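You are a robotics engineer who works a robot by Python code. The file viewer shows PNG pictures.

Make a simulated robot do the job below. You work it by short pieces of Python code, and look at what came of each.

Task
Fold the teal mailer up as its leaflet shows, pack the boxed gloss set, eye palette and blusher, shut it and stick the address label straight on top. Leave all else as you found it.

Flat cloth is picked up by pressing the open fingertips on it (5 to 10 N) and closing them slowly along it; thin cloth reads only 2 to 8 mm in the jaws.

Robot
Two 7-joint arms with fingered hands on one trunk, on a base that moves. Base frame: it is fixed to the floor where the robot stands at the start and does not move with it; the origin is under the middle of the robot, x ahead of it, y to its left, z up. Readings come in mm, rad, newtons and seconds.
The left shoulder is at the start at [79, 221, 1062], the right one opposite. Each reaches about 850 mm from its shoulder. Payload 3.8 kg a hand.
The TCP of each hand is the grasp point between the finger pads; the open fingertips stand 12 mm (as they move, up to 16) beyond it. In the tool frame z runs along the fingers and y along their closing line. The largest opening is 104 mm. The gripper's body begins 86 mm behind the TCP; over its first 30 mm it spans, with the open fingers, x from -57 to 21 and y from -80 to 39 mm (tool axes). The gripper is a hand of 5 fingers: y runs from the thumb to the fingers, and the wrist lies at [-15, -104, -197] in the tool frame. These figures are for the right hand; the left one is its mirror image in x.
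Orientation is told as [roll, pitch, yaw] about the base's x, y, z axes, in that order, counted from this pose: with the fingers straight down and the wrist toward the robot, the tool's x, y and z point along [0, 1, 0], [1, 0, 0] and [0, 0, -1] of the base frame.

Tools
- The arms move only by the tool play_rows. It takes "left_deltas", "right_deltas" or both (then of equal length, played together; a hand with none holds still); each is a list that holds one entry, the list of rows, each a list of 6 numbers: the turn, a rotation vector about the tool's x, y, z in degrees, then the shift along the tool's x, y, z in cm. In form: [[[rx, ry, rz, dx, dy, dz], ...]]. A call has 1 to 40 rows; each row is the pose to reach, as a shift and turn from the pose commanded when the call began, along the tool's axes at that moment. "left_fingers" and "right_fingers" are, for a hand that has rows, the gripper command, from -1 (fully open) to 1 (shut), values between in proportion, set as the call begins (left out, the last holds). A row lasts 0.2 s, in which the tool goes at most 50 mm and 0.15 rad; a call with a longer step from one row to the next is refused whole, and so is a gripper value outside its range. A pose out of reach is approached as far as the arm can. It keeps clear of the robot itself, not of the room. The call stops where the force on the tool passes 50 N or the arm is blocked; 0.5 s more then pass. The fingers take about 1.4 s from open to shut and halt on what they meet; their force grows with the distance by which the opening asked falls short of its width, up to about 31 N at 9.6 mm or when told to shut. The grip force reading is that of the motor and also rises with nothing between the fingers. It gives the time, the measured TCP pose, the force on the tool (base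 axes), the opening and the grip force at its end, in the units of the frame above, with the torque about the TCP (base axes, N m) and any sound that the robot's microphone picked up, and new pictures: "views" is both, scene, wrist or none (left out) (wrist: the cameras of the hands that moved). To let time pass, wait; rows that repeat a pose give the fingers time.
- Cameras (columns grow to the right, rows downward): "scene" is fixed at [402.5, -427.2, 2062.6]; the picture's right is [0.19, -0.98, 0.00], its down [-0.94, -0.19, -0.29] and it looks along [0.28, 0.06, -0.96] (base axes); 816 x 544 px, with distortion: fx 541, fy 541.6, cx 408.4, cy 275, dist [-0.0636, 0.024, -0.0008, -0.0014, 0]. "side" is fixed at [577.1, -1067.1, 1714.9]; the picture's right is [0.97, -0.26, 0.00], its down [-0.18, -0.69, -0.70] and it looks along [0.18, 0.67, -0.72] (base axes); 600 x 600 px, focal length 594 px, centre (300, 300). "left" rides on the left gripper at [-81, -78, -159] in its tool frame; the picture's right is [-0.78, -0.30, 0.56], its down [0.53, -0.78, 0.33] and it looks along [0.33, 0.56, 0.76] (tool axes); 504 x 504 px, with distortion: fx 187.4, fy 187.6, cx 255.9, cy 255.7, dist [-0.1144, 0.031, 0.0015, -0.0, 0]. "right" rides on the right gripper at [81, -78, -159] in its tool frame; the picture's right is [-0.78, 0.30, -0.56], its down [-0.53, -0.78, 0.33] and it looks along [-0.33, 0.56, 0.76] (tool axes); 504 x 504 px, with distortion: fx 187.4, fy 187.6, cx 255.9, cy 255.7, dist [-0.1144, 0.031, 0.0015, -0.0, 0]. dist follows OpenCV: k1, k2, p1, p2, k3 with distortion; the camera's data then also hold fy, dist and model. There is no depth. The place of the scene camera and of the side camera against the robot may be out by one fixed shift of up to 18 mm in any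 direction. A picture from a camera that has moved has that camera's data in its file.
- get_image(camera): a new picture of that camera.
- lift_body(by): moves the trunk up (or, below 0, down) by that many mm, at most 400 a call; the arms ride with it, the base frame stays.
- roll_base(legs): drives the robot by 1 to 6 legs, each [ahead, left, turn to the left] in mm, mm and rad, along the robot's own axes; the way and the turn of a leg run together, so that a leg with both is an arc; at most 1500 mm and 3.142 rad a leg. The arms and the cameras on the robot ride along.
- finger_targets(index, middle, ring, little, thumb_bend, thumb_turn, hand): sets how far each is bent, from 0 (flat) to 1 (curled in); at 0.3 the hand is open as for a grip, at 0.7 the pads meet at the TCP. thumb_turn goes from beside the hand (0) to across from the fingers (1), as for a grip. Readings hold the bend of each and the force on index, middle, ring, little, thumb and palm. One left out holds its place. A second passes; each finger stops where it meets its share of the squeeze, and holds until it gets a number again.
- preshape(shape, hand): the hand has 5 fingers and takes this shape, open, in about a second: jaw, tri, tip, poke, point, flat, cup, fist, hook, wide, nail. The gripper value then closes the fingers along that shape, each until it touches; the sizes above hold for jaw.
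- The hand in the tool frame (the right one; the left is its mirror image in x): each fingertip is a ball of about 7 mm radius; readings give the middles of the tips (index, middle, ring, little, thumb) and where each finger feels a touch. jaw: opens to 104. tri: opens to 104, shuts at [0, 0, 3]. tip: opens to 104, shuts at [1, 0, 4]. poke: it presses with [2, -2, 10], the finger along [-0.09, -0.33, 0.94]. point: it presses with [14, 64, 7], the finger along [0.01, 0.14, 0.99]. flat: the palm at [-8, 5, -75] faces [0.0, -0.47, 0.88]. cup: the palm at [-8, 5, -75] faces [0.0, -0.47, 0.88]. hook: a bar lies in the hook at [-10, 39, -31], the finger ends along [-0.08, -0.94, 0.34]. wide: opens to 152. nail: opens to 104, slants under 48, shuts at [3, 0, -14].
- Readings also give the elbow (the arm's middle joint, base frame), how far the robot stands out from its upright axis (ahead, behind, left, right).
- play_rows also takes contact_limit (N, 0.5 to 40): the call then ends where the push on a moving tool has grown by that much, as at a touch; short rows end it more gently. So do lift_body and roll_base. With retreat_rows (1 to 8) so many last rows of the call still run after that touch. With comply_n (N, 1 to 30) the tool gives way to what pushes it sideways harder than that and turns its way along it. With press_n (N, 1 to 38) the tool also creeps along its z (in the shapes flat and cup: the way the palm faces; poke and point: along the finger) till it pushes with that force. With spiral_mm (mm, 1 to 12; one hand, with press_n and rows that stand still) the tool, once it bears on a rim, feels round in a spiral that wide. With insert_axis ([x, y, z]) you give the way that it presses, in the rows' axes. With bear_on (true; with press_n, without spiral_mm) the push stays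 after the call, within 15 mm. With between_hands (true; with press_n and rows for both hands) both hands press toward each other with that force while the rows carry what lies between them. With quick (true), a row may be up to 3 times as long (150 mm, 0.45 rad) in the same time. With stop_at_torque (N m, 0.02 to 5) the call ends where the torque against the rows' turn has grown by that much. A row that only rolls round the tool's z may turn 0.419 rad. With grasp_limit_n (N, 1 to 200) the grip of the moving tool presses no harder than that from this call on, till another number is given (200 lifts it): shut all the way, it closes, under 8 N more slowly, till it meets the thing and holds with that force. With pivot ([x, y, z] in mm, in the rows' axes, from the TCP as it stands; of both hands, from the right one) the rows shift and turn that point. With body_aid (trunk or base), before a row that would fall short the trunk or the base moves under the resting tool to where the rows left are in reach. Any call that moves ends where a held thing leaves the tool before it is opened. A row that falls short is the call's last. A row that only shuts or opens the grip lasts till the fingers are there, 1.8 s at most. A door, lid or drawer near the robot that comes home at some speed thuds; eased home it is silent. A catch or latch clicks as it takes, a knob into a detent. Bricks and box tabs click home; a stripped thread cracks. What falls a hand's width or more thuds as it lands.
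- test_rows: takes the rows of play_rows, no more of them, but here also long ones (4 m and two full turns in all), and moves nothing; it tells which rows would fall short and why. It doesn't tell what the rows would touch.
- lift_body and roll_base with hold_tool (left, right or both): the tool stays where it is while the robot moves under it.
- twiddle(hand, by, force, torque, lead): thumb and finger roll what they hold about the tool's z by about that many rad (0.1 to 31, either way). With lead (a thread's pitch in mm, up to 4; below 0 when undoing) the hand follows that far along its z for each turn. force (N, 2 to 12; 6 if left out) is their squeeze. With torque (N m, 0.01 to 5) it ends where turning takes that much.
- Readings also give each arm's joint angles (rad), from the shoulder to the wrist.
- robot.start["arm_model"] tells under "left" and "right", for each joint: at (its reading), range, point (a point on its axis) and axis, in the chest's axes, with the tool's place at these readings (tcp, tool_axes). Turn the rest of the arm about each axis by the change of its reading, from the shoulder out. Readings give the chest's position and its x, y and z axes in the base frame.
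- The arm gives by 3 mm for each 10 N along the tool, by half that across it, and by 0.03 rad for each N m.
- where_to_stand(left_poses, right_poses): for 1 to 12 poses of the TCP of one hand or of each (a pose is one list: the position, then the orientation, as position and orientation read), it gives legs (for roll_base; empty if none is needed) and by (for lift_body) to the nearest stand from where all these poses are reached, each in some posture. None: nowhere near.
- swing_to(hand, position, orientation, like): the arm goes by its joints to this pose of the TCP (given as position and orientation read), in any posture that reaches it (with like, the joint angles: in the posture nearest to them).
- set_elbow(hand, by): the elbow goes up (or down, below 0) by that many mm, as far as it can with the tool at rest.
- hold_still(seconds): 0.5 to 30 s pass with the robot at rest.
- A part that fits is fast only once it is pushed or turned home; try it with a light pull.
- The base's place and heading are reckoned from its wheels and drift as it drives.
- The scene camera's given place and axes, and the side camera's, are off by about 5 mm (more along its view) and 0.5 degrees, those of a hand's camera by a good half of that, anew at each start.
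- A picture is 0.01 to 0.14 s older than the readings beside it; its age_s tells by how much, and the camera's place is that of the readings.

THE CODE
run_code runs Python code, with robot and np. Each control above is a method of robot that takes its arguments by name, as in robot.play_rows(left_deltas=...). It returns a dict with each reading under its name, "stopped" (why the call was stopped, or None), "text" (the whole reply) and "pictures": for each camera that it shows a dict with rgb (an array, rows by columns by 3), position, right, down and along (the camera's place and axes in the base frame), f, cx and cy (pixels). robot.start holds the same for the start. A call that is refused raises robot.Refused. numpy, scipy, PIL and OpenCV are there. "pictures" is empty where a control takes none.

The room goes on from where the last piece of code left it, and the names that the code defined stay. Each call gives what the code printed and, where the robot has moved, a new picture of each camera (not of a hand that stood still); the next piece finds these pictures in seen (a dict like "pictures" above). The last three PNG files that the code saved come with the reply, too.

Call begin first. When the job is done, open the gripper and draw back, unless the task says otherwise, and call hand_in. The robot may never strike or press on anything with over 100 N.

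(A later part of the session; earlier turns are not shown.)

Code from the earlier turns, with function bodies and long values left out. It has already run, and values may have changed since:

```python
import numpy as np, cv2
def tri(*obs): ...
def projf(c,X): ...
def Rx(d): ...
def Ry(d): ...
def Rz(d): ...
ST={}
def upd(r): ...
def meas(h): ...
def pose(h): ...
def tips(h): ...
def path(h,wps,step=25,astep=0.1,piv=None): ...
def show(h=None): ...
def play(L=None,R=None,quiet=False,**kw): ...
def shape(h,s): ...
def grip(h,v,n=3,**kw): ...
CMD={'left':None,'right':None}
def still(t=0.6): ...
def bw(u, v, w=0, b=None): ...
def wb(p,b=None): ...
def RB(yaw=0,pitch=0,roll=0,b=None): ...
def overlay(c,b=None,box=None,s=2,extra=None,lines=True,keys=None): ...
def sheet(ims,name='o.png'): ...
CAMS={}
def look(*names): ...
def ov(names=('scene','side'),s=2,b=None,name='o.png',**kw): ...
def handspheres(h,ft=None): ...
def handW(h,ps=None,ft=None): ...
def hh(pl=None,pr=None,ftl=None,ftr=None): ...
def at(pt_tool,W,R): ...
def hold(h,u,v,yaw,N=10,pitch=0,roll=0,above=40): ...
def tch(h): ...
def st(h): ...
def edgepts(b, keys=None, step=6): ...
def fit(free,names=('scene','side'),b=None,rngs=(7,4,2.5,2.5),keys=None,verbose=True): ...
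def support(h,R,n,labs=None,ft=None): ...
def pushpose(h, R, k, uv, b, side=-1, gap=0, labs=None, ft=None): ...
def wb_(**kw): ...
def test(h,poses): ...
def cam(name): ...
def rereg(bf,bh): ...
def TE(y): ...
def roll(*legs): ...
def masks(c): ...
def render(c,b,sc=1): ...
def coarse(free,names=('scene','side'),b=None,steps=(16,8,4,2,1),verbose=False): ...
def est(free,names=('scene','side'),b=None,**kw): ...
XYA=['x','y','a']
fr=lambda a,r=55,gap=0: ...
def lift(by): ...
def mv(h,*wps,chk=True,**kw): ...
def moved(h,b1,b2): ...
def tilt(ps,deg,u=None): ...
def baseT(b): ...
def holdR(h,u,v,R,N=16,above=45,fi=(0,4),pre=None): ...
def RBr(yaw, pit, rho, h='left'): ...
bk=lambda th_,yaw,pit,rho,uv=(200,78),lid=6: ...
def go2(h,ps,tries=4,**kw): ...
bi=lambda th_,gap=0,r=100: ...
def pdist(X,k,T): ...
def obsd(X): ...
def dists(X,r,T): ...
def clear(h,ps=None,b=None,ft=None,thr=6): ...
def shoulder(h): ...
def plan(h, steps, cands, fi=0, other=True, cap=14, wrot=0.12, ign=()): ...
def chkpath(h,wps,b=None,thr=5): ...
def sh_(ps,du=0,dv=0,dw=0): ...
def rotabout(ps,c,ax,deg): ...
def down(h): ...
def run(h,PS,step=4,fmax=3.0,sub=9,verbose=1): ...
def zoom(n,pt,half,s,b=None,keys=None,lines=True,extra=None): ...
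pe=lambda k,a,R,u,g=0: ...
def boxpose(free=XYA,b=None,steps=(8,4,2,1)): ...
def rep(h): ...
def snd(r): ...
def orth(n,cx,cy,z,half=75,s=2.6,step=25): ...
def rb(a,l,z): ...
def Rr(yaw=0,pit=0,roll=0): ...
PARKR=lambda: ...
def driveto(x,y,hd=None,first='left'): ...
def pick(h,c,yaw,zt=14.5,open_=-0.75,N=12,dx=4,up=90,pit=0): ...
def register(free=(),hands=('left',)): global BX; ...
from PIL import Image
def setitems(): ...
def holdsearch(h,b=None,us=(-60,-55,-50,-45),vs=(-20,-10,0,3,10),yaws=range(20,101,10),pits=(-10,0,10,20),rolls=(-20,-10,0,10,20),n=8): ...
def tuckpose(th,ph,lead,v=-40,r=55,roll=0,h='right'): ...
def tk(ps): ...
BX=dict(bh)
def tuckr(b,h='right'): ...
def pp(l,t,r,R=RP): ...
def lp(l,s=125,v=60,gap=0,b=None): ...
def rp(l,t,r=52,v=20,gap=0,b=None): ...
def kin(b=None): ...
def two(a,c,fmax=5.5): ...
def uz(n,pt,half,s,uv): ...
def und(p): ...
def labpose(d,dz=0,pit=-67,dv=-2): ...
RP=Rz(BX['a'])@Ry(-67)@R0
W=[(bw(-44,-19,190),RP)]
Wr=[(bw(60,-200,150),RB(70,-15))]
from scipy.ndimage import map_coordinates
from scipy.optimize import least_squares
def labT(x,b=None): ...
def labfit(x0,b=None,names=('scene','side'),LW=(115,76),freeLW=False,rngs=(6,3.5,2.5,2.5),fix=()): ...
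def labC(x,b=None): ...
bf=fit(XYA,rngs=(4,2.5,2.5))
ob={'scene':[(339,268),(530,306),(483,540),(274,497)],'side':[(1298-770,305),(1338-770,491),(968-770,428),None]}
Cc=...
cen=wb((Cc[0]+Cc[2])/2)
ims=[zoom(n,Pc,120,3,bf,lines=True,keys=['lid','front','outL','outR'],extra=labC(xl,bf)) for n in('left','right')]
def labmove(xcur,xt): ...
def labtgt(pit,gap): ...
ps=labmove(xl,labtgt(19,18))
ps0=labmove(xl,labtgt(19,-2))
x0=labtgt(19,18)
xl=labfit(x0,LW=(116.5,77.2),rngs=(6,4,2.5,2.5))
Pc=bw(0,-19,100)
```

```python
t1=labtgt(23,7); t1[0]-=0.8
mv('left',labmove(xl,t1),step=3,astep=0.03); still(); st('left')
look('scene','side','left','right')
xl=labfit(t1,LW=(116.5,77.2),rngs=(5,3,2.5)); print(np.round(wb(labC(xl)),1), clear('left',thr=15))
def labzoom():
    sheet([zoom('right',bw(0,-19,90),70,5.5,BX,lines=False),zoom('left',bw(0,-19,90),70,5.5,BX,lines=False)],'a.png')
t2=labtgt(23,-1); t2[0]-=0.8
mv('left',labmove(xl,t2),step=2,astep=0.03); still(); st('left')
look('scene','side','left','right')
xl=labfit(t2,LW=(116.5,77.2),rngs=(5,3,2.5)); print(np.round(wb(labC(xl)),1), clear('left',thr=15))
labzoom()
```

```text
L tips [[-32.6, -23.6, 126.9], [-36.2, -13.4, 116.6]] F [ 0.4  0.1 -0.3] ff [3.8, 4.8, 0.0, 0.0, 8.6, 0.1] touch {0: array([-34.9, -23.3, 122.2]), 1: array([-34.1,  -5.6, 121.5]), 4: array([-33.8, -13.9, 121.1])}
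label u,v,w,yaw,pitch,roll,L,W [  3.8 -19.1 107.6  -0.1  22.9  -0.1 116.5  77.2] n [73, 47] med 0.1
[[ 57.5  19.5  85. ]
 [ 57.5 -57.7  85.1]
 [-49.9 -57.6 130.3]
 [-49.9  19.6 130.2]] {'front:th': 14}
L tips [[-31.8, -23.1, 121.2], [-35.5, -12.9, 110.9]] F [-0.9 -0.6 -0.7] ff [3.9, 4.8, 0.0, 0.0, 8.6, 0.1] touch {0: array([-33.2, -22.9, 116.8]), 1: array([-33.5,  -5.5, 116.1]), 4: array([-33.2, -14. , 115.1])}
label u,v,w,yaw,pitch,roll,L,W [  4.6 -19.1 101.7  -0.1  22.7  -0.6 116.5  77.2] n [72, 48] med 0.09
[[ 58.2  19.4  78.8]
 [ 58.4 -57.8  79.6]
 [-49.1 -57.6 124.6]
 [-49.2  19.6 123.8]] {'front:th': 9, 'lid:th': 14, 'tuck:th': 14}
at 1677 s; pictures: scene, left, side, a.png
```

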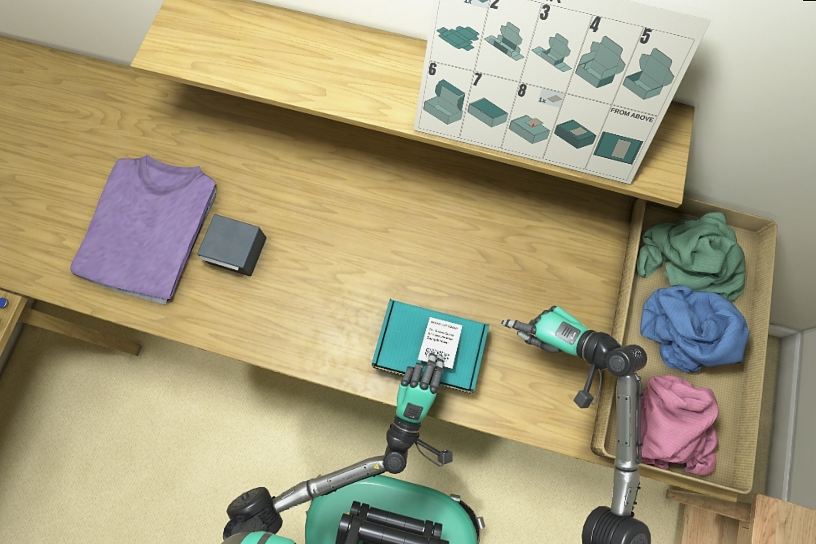

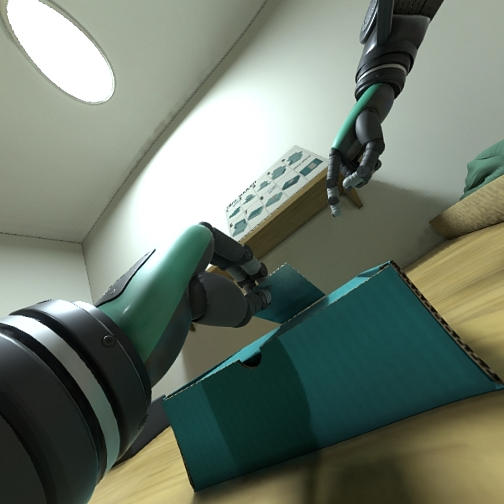

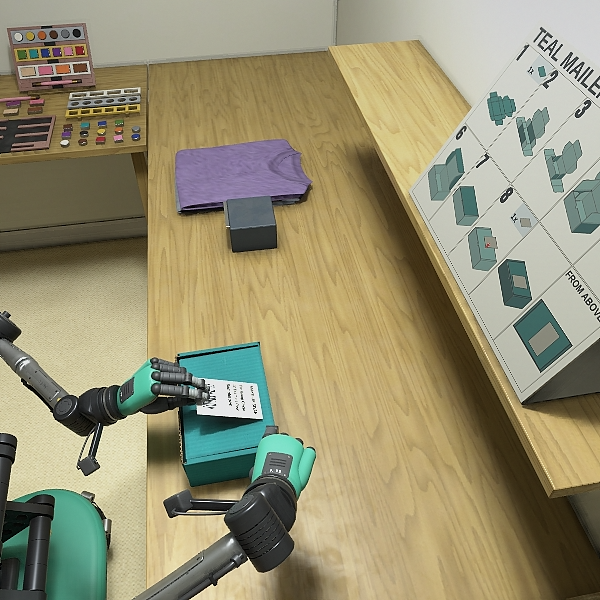

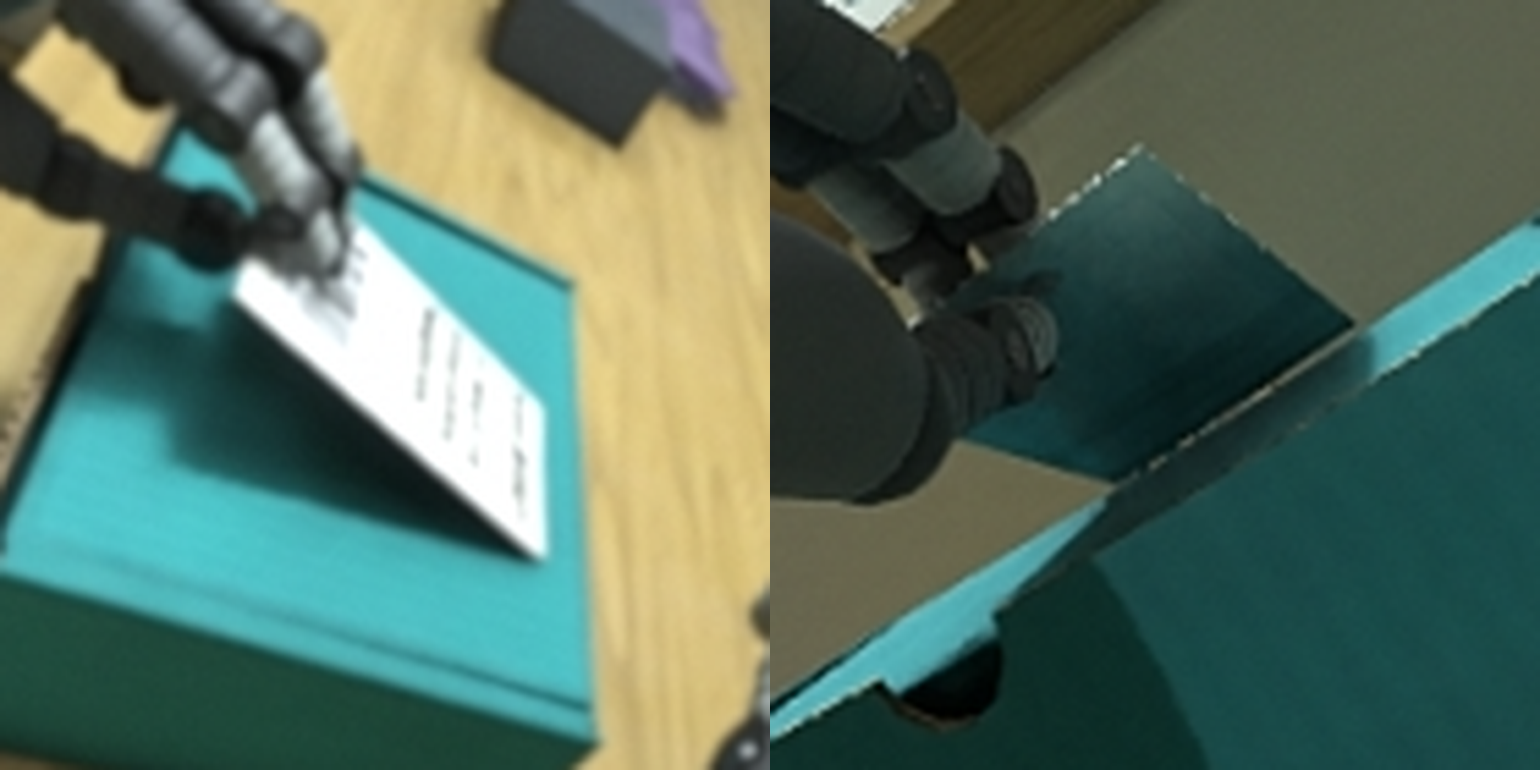

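```python
go2('left',sh_(pose('left'),-0.5,0,-3),step=1.5); still(); st('left')
look('scene','side'); xl=labfit(xl[:6],LW=(116.5,77.2),rngs=(4,2.5)); print(np.round(wb(labC(xl)),1))
RI=RB(75,-5,5)
def ipose(u,v,w,R=None):
    R=RI if R is None else R; return (bw(u,v,w)-R@np.array(ST['right_fingertips'][0]),R)
W=[ipose(55,-90,130),ipose(52,-19,110),ipose(52,-19,93)]
print([hh(pr=w) for w in W],chkpath('right',W,thr=10),test('right',path('right',W,40,0.2)).split('\n')[0])
mv('right',*W,step=12); still(); st('right')
look('scene','side','left','right')
sheet([zoom('scene',bw(40,-19,90),35,10,BX,lines=False,extra=tips('right')[:1]),zoom('left',bw(40,-19,90),50,7,BX,lines=False,extra=tips('right')[:1])],'a.png')
```

```text
L tips [[-33.3, -25.3, 117.0], [-37.0, -15.1, 106.7]] F [ 0.7 -0.8 -0.5] ff [3.8, 4.9, 0.1, 0.0, 8.5, 0.0] touch {0: array([-34. , -24.9, 112.4]), 1: array([-32.9,  -7.2, 111.1]), 4: array([-35.2, -15.2, 110.9])}
label u,v,w,yaw,pitch,roll,L,W [  4.3 -19.5  99.6  -0.1  21.4  -0.6 116.5  77.2] n [72, 45] med 0.09
[[ 58.4  19.   78. ]
 [ 58.6 -58.2  78.8]
 [-49.9 -58.  121.3]
 [-50.1  19.2 120.5]]
[(95, 't0', 't0'), (66, 't0', 't4'), (65, 't0', 't4')] {'lid:t0': 10} every row is in reach
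R tips [[50.1, -20.3, 94.0], [39.6, -53.2, 118.6]] F [-1.   0.7 -0.3] ff [0.0, 0.0, 0.0, 0.0, 0.1, 0.0] touch {0: array([ 55. , -14.9,  89.8])}
at 1682 s; pictures: scene, right, left, side, a.png
```

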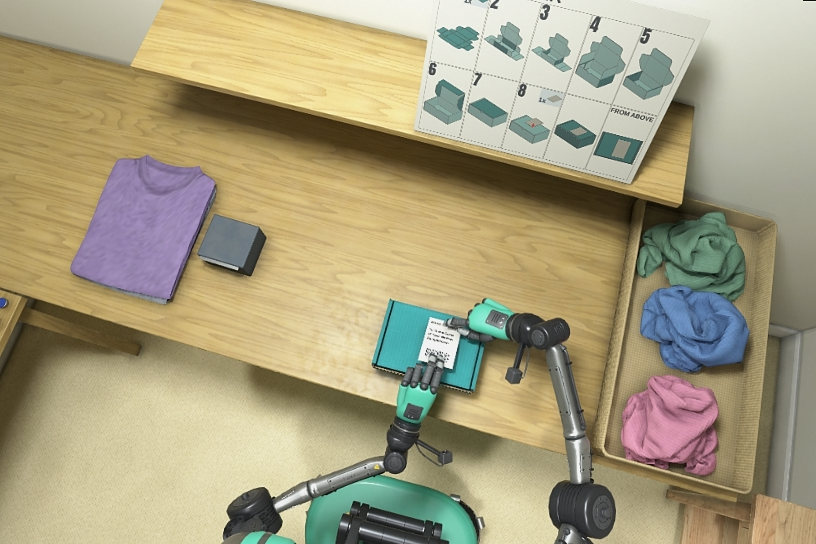

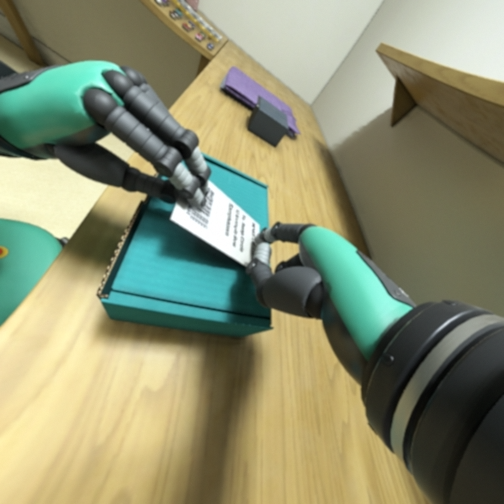

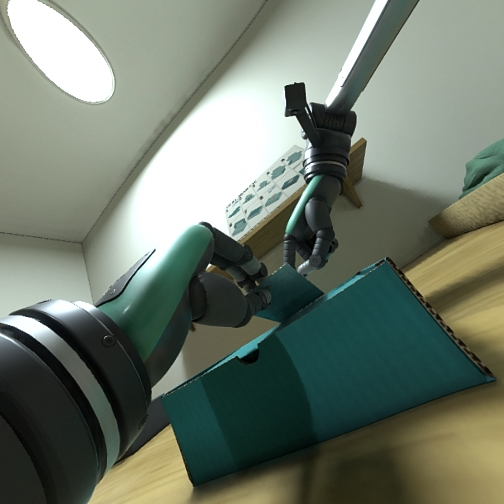

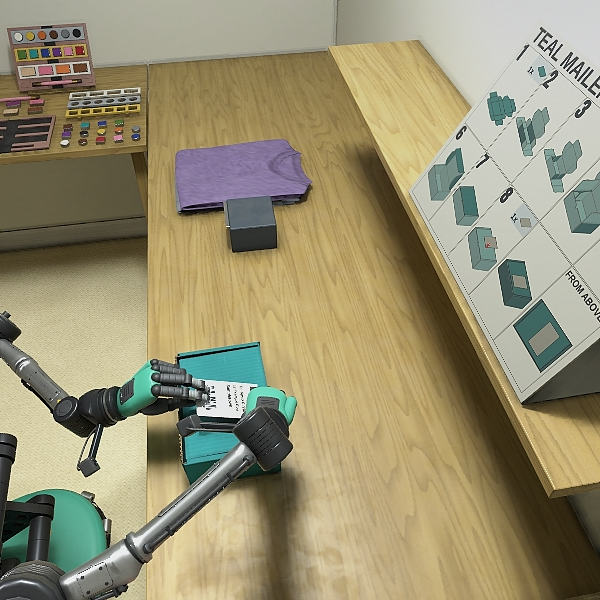

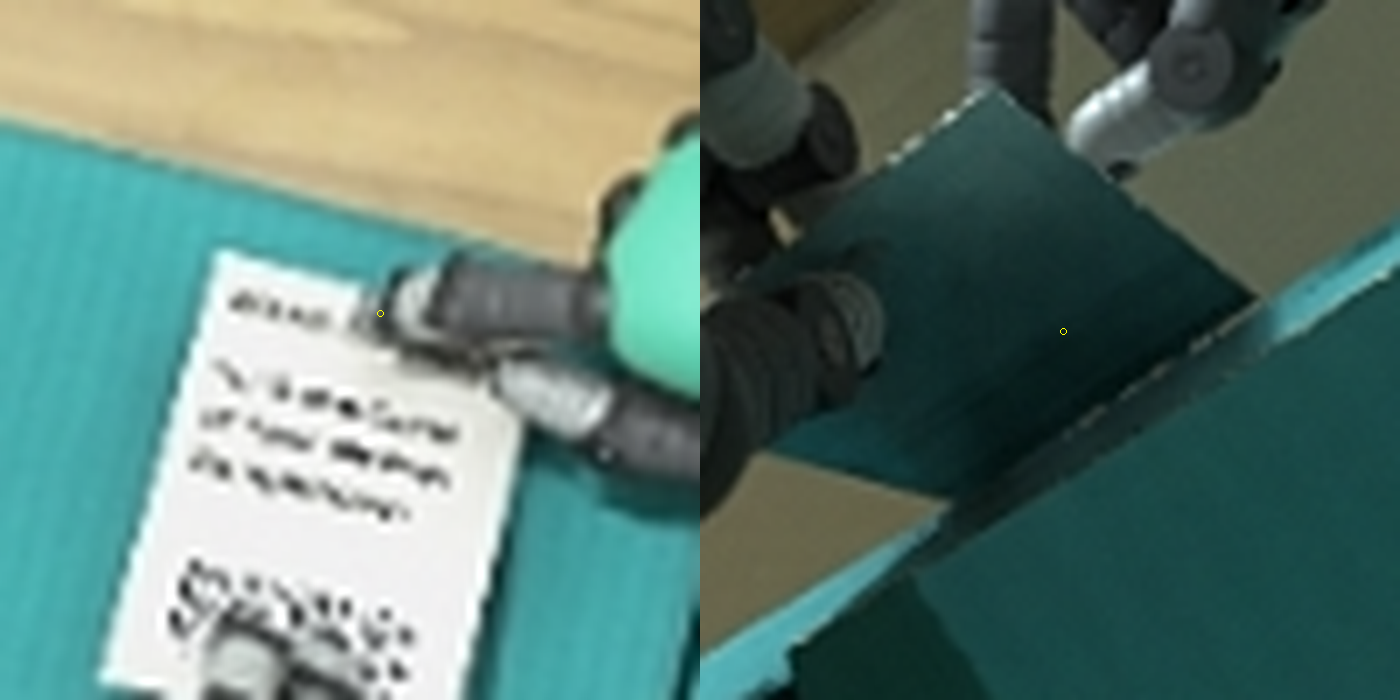

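```python
go2('right',ipose(49.5,-19,91),step=2)
for i in range(6):
    if ST['right_finger forces'][0]>0.5: break
    go2('right',sh_(pose('right'),0,0,-1.3),step=2)
st('right')
r=play(R=[pose('right')]*6,press_n=3,bear_on=True,quiet=True,insert_axis=list(map(float,RI.T@[0,0,-1]))); st('right'); st('left')
look('scene','side'); xl=labfit(xl[:6],LW=(116.5,77.2),rngs=(4,2.5))
r=grip('left',0.8,4); print(r['stopped'],r.get('heard'),ST['left_opening']); st('left'); st('right')
look('scene','side','left','right'); xl=labfit(xl[:6],LW=(116.5,77.2),rngs=(5,3,2.5))
labzoom()
```

```text
R tips [[48.9, -18.0, 85.3], [38.6, -50.8, 110.1]] F [-1.3 -0.2  1.6] ff [1.0, 0.0, 0.0, 0.0, 0.0, 0.0] touch {0: array([ 45.6, -18.5,  79.9])}
R tips [[49.8, -18.7, 85.7], [39.5, -51.3, 109.6]] F [0.8 0.5 2.9] ff [2.5, 0.0, 0.1, 0.1, 0.0, 0.0] touch {0: array([ 47.3, -16.3,  80. ])}
L tips [[-33.5, -25.2, 117.0], [-37.1, -15.0, 106.7]] F [-1.5  1.1 -0.2] ff [3.4, 4.6, 0.1, 0.1, 8.4, 0.0] touch {0: array([-34.9, -24.9, 111.9]), 1: array([-34.3,  -7.3, 111.5]), 4: array([-35.3, -16. , 111.3])}
label u,v,w,yaw,pitch,roll,L,W [  3.9 -19.4  99.   -0.1  21.9   1.2 116.5  77.2] n [56, 24] med 0.1
None None 10.8
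L tips [[-30.7, -26.0, 121.9], [-39.0, -14.7, 98.5]] F [-0.1 -0.7 -0.5] ff [0.0, 0.0, 0.0, 0.1, 0.4, 0.0] touch {4: array([-37.4, -15.3, 105.5])}
R tips [[49.8, -17.9, 84.3], [39.7, -51.0, 109.4]] F [1.2 0.1 2.6] ff [3.6, 0.0, 0.0, 0.0, 0.0, 0.1] touch {0: array([ 47.3, -17.7,  79.9])}
label u,v,w,yaw,pitch,roll,L,W [  2.7 -19.5  95.1  -0.2  18.8   1.9 116.5  77.2] n [53, 22] med 0.07
at 1688 s; pictures: scene, right, left, side, a.png
```

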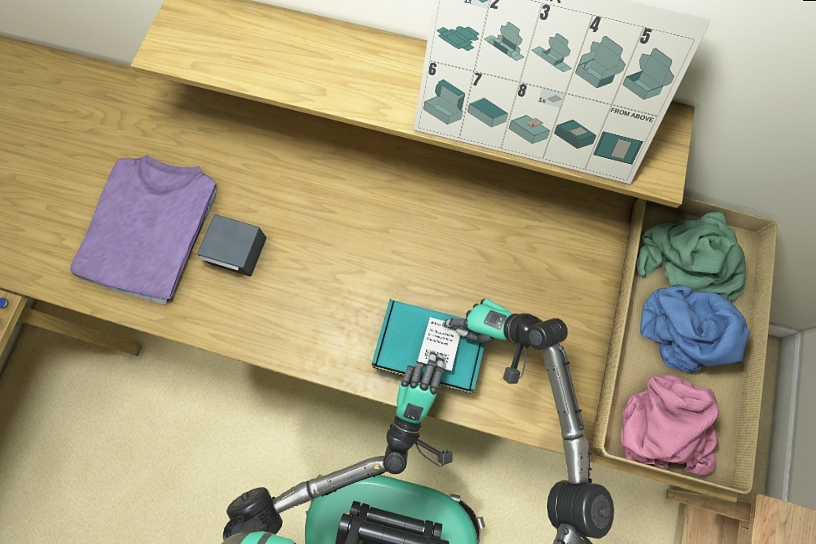

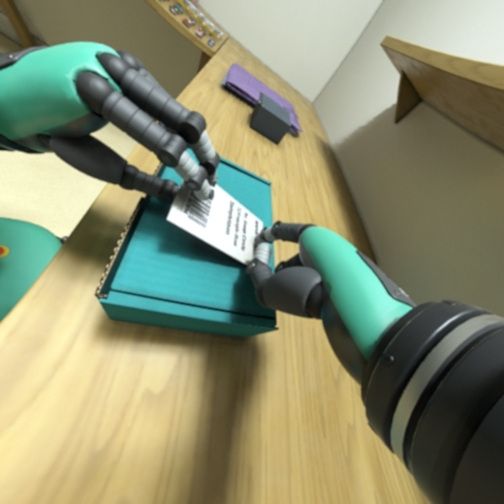

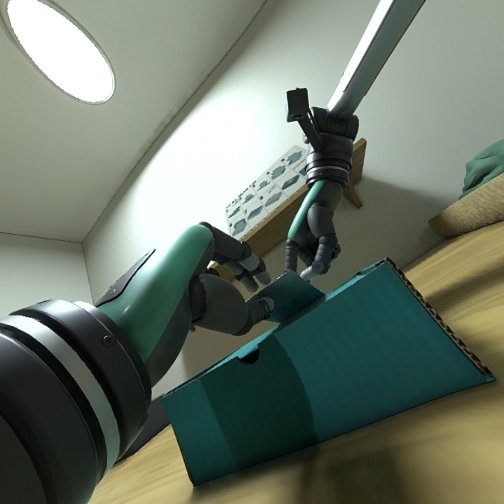

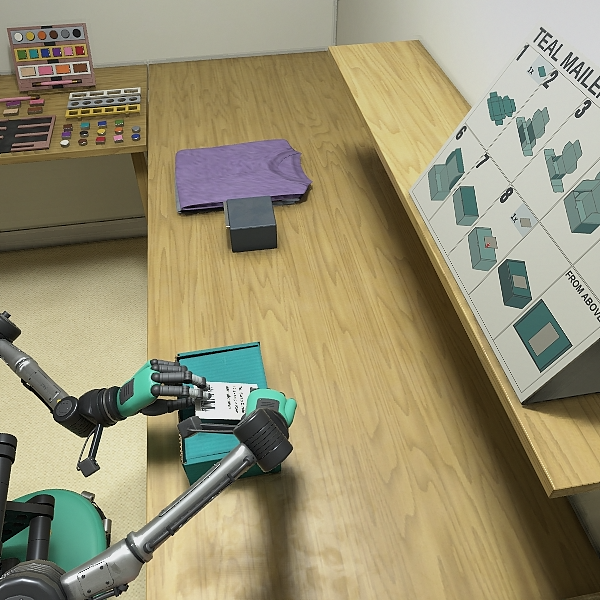

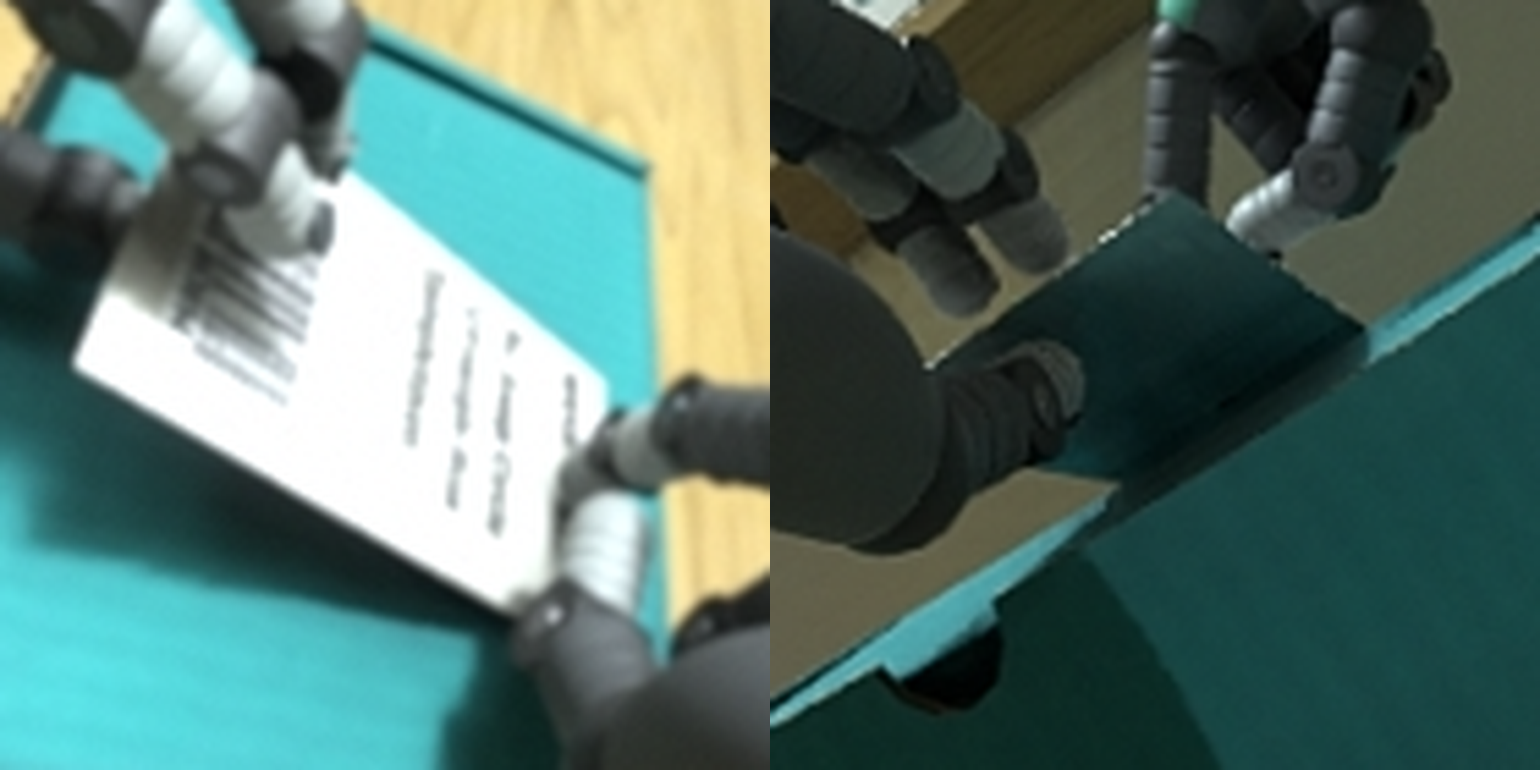

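```python
p0=pose('left')
print(test('left',path('left',[sh_(p0,-30,0,0),sh_(p0,-45,0,25)],10,0.1)).split('\n')[0])
for d in (5,10,15,20,25,30):
    r=go2('left',sh_(p0,-d,0,0),step=2)
    print(d,np.round(wb(tips('left')[4]),1),ST['left_finger forces'],ST['right_finger forces'][0],r.get('heard'))
go2('left',sh_(p0,-45,0,25),step=5); still(); st('right')
look('scene','side','left','right'); xl=labfit([0,-19.5,77,0,-1.5,0],LW=(116.5,77.2),rngs=(6,4,2.5))
sheet([zoom('right',bw(0,-19,80),80,4.8,BX,lines=False),zoom('scene',bw(0,0,80),70,5.5,BX,lines=False)],'a.png')
```

```text
every row is in reach
5 [-43.1 -14.1  99.6] [0.1, 0.0, 0.0, 0.0, 0.2, 0.0] 2.3 None
10 [-46.8 -14.6 101.3] [0.1, 0.0, 0.1, 0.1, 0.2, 0.0] 3.2 None
15 [-53.  -15.4  97.6] [0.0, 0.0, 0.0, 0.1, 0.1, 0.0] 2.7 None
20 [-58.6 -15.3 100.3] [0.1, 0.0, 0.0, 0.1, 0.2, 0.0] 2.1 None
25 [-63.  -14.9  98.8] [0.0, 0.0, 0.1, 0.1, 0.0, 0.0] 0.7 None
30 [-66.5 -14.1  99.4] [0.0, 0.0, 0.1, 0.0, 0.0, 0.0] 2.4 None
R tips [[49.4, -19.2, 81.2], [38.9, -52.6, 105.1]] F [ 0.8 -1.7  2.7] ff [2.9, 0.0, 0.0, 0.0, 0.0, 0.1] touch {0: array([ 49.7, -19.3,  74.8])}
label u,v,w,yaw,pitch,roll,L,W [  2.4 -19.5  77.5   0.2  -2.   -0.  116.5  77.2] n [1, 0] med 0.0
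at 1697 s; pictures: scene, right, left, side, a.png
```

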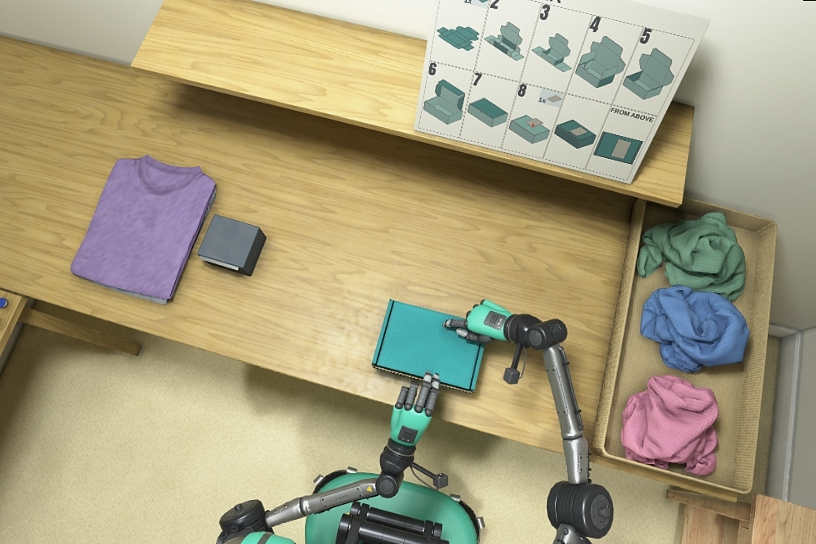

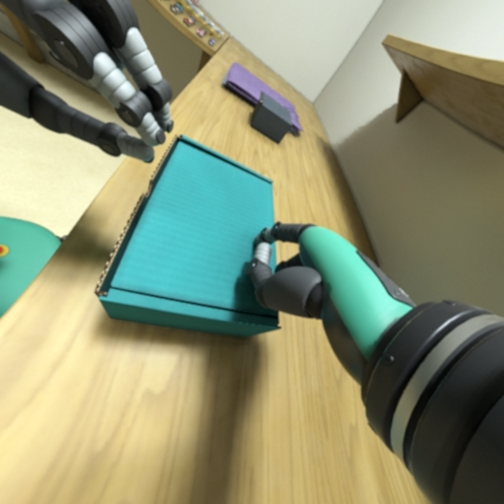

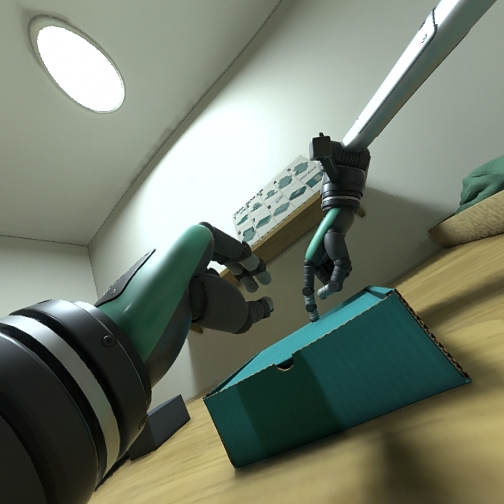

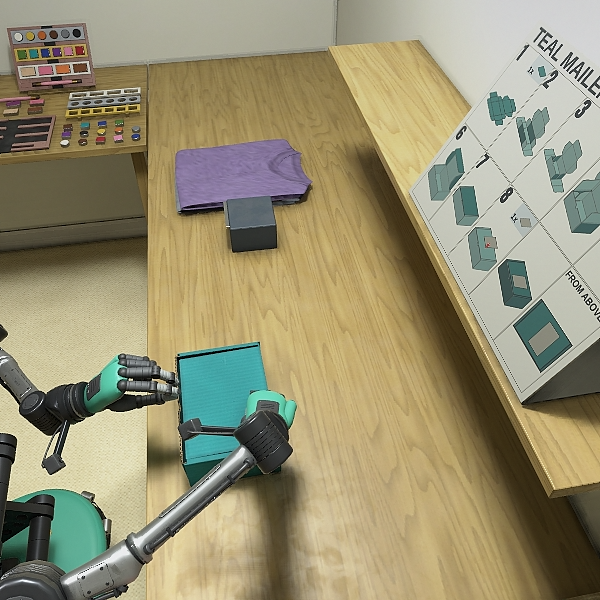

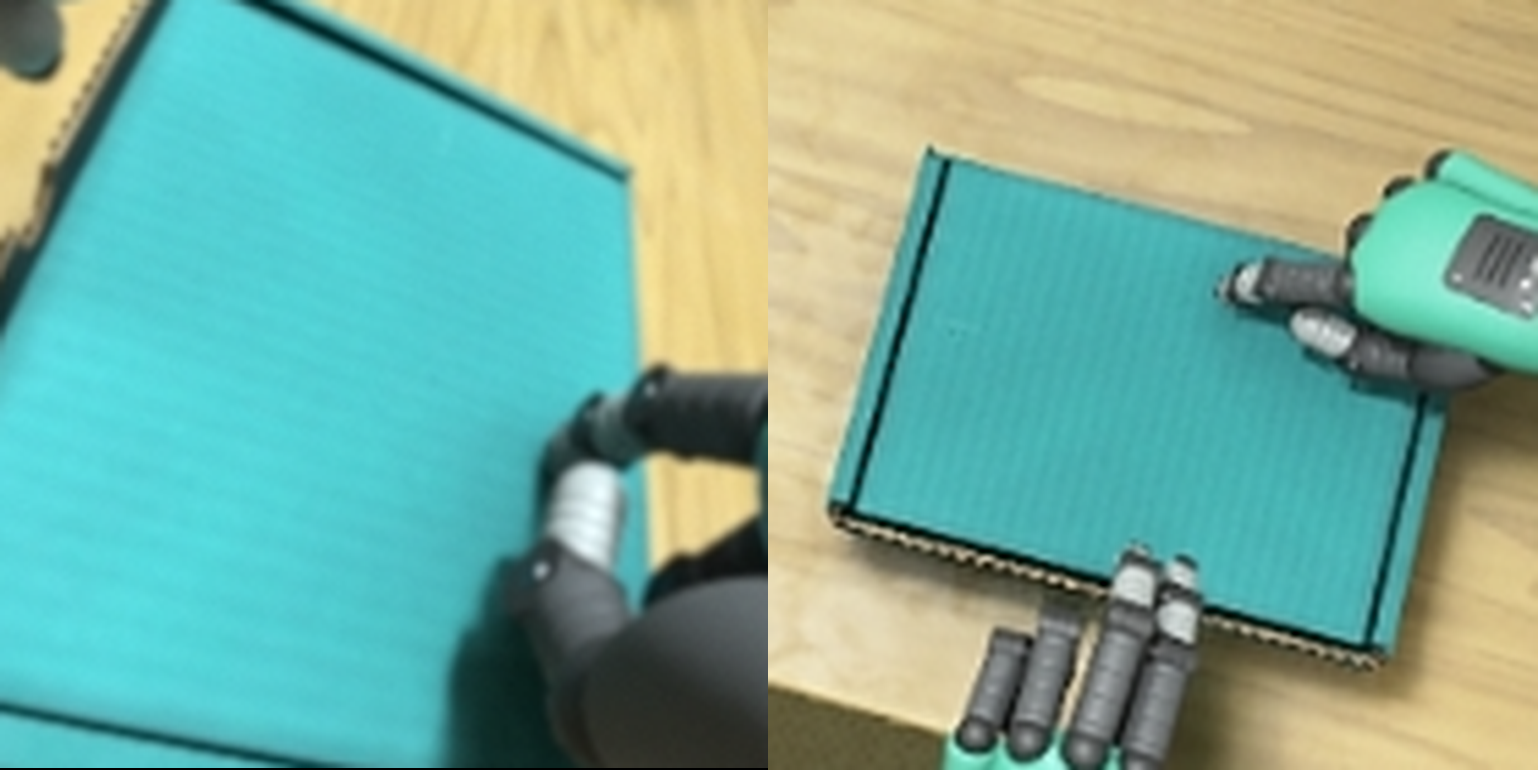

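```python
print(ST.get('heard')); print(ST['text'][-600:])
p,R=meas('right'); CMD['right']=None
for dz in (1.5,3,6,15):
    r=go2('right',(p+[0,0,dz],R),step=1.5); print(dz,np.round(wb(tips('right')[0]),1),ST['right_finger forces'][0],r.get('heard'))
mv('right',ipose(55,-120,140))
look('scene','side','left','right')
sheet([zoom('side',bw(0,0,80),80,4.8,BX,lines=False),zoom('scene',bw(0,0,80),70,5.5,BX,lines=False)],'a.png')
Image.fromarray(CAMS['scene']['rgb']).resize((1632,1088),Image.BICUBIC).save('b.png')
```

```text
click, click, click, click
98, 0.87]
right_finger forces: [2.9, 0.0, 0.0, 0.0, 0.0, 0.1]
right_fingertips: [[13.7, 63.7, -0.9], [-8.7, -7.1, -57.2], [-24.5, -10.6, -63.0], [-36.6, -9.4, -66.8], [17.5, 31.0, -27.6]]
right_touch: [[12.8, 63.1, 5.4], -, -, -, -]
right_joint angles: [1.304, 0.426, -0.883, 1.126, 1.55, -1.311, -0.784]
right_elbow: [326.4, -787.0, 992.7]
trunk travel left (down, up): [-180.0, 277.0]
robot x, y, heading: [26.1, -448.2, -0.056]
stands out: [694.0, 390.0, 377.0, 400.0]
chest position: [51.6, -448.3, 1104.5]
chest axes: [[0.9783, -0.057, -0.199], [0.0582, 0.9983, 0.0001], [0.1987, -0.0117, 0.98]]
1.5 [ 49.4 -19.3  81.4] 2.0 None
3 [ 47.2 -19.4  85.1] 0.0 None
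6 [ 49.7 -21.5  85.2] 0.0 None
15 [ 48.  -18.2  94. ] 0.1 None
at 1702 s; pictures: scene, right, side, a.png, b.png
```

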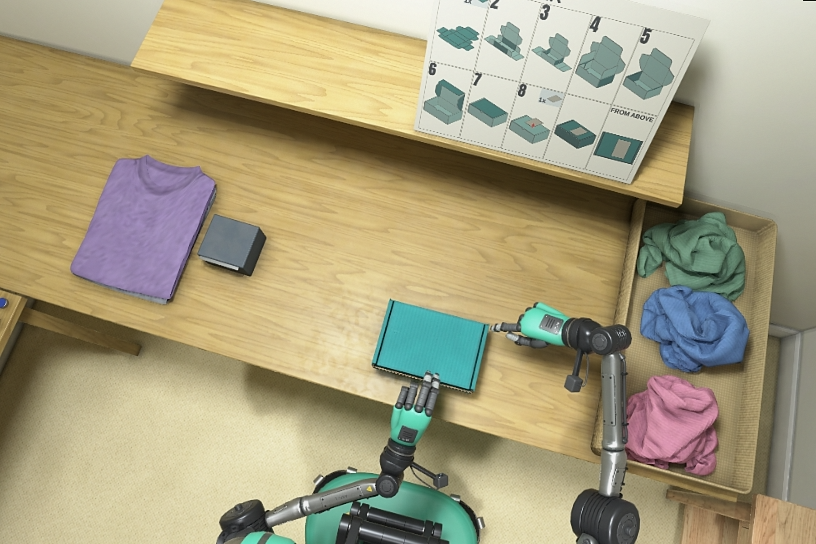

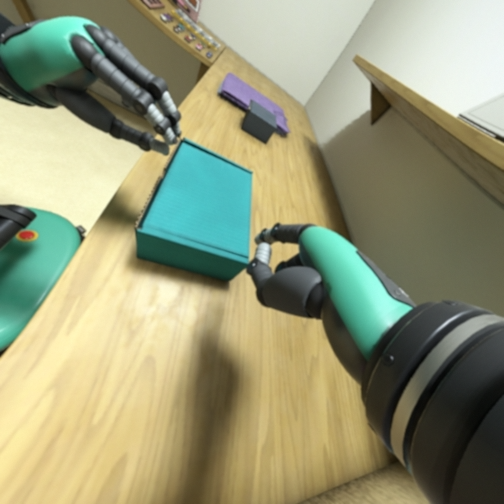

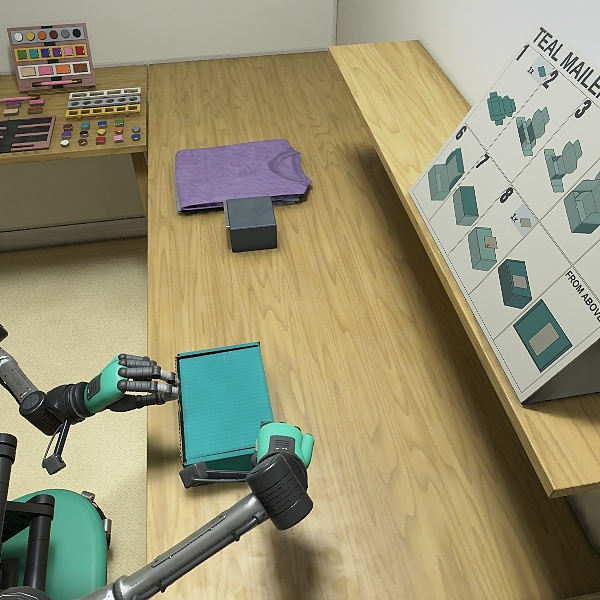

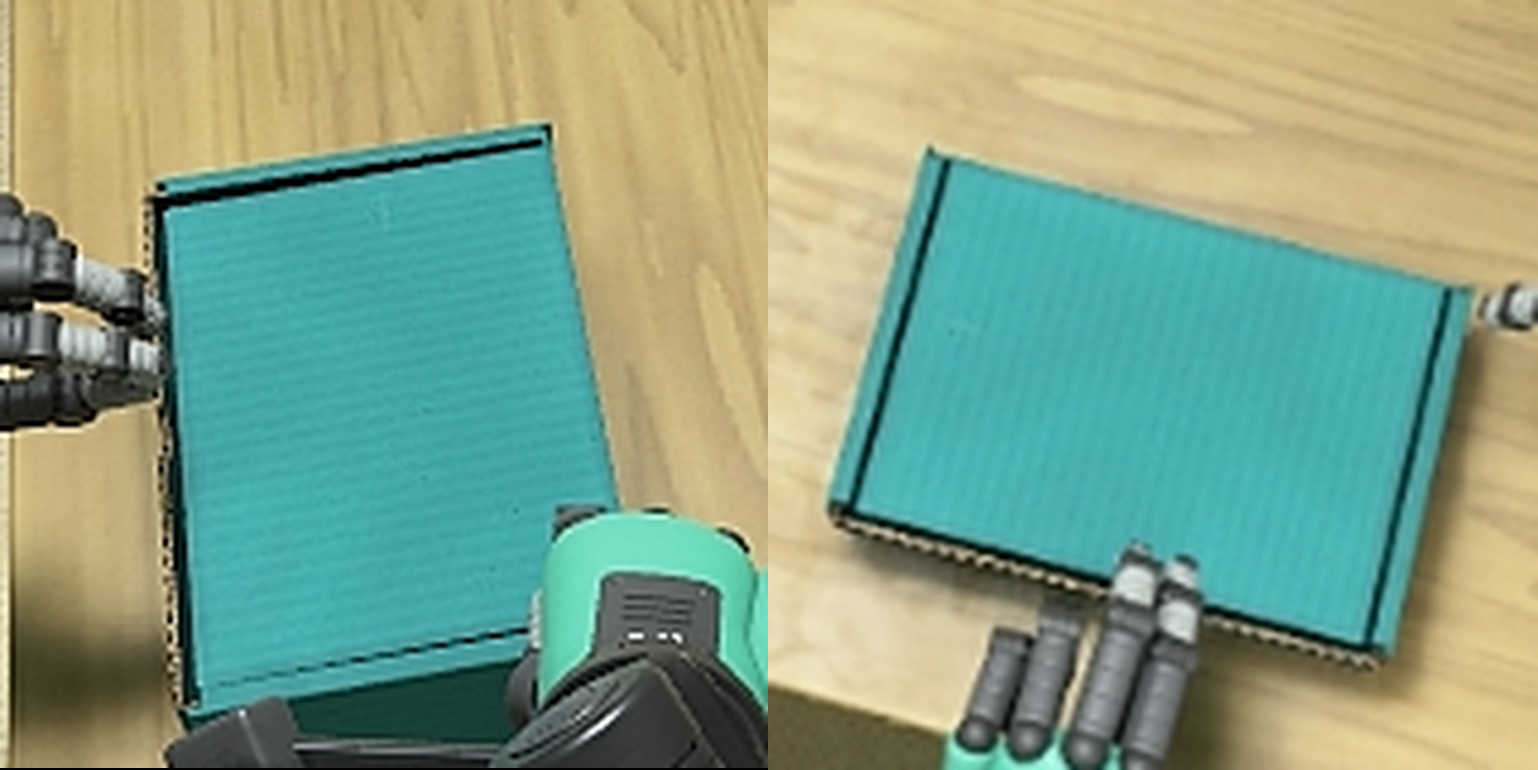

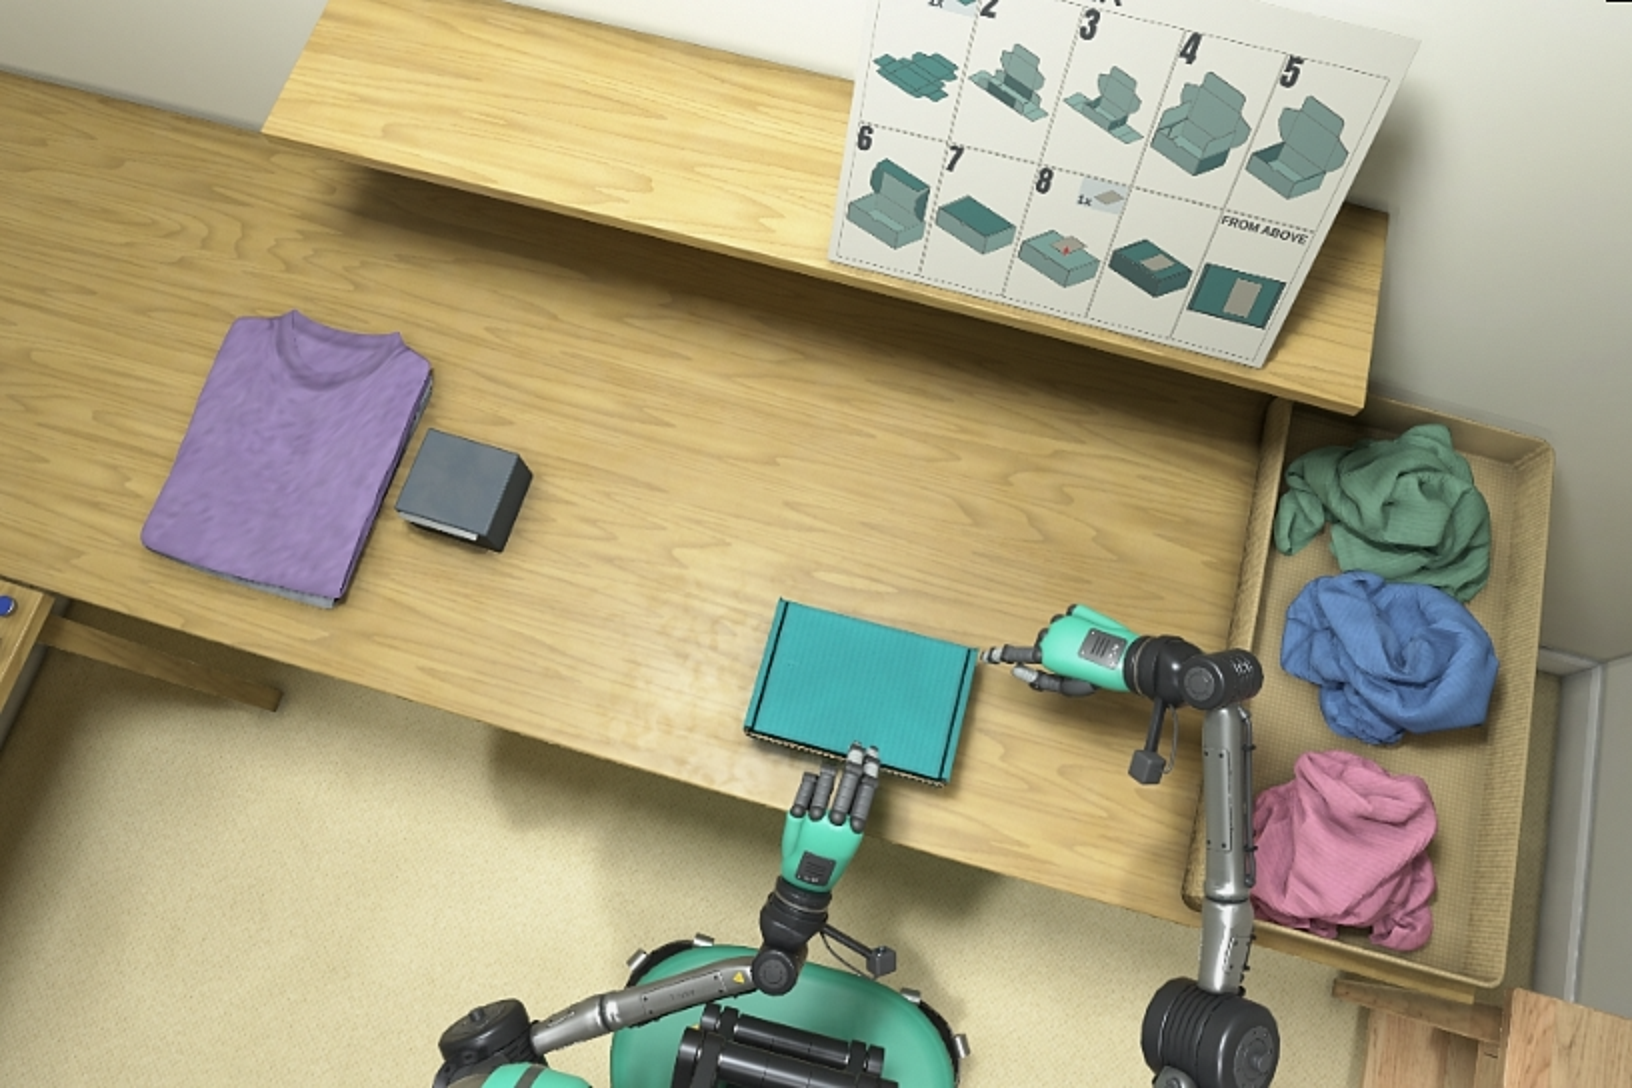

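```python
W=[(bw(-110,10,170),RB(-20,-45)),(bw(-110,30,150),RB(-50,-5))]
print(chkpath('left',W,thr=15))
mv('left',*W); shape('left','point')
mv('right',(bw(-60,-170,150),RB(70,-10)))
look('scene','side','left','right')
b=fit(XYA+['front','back'],rngs=(4,2.5,2.5)); show()
Image.fromarray(CAMS['left']['rgb']).resize((1260,1260),Image.LANCZOS).save('a.png')
Image.fromarray(CAMS['right']['rgb']).resize((1260,1260),Image.LANCZOS).save('b.png')
```

```text
{}
Traceback (most recent call last):
  File "code172", line 3, in <module>
    mv('left',*W); shape('left','point')
    ~~^^^^^^^^^^^
  File "code30", line 6, in mv
    if 'fall short' in t.split('\n')[0] and 'no row' not in t.split('\n')[0].lower(): raise Off(t.split('\n')[0])
                                                                                      ^^^^^^^^^^^^^^^^^^^^^^^^^^^
Off: left hand would fall short: row 3, 4 (row 3: joint 4 at its end (1 is at the shoulder); short by 6.0 mm and 0.07 rad; another posture of the arm reaches the last pose; with body_aid the robot looks for a place from which the rows are in reach)
at 1702 s; pictures: scene, side
```

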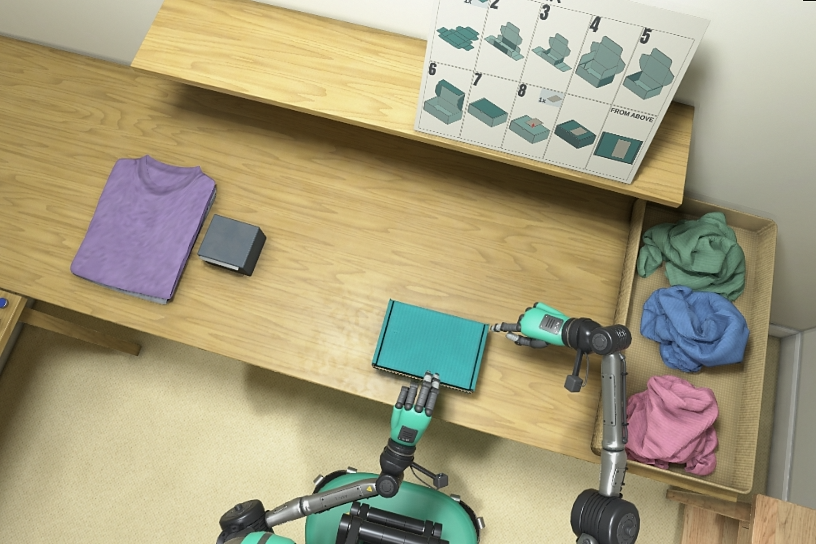

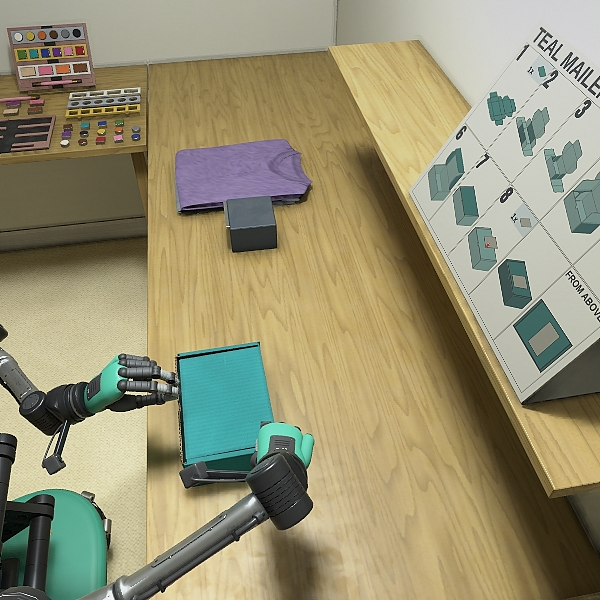

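```python
mv('right',(bw(0,-200,150),RB(70,-10)))
r=upd(robot.set_elbow(hand='left',by=80)); CMD['left']=None
W=[(bw(-40,-10,155),RB(0,-55)),(bw(-20,10,155),RB(-25,-25)),(bw(-60,70,150),RB(-65,0))]
print(chkpath('left',W,thr=15),[hh(pl=w)[0] for w in W])
mv('left',*W); shape('left','point')
mv('right',(bw(-60,-170,150),RB(70,-10)))
look('scene','side','left','right')
b=fit(XYA+['front','back'],rngs=(4,2.5,2.5)); show()
Image.fromarray(CAMS['left']['rgb']).resize((1260,1260),Image.LANCZOS).save('a.png')
Image.fromarray(CAMS['right']['rgb']).resize((1260,1260),Image.LANCZOS).save('b.png')
```

```text
{} [109, 120, 165]
fit {'x': 607.6, 'y': -461.0, 'a': -4.1, 'front': (85.2, 54), 'back': (94.9, 69)} n 448 med 0.22
L p [ 549.5 -385.7  930.6] o [ -0.2  -0.2 -69.9] F [-0.2  0.1  0.2] open 95.8 ff [0.0, 0.0, 0.0, 0.1, 0.1, 0.1] q [ 82  48 -61 104  91 -70 -16]
R p [ 527.  -627.2  933.8] o [-0.2 -9.7 65.1] F [ 0.9  0.5 -0.2] open 0.0 ff [0.0, 0.0, 0.1, 0.0, 0.1, 0.0] q [ 60  55 -37 108  95 -71 -29]
at 1712 s; pictures: scene, right, left, side, a.png, b.png
```

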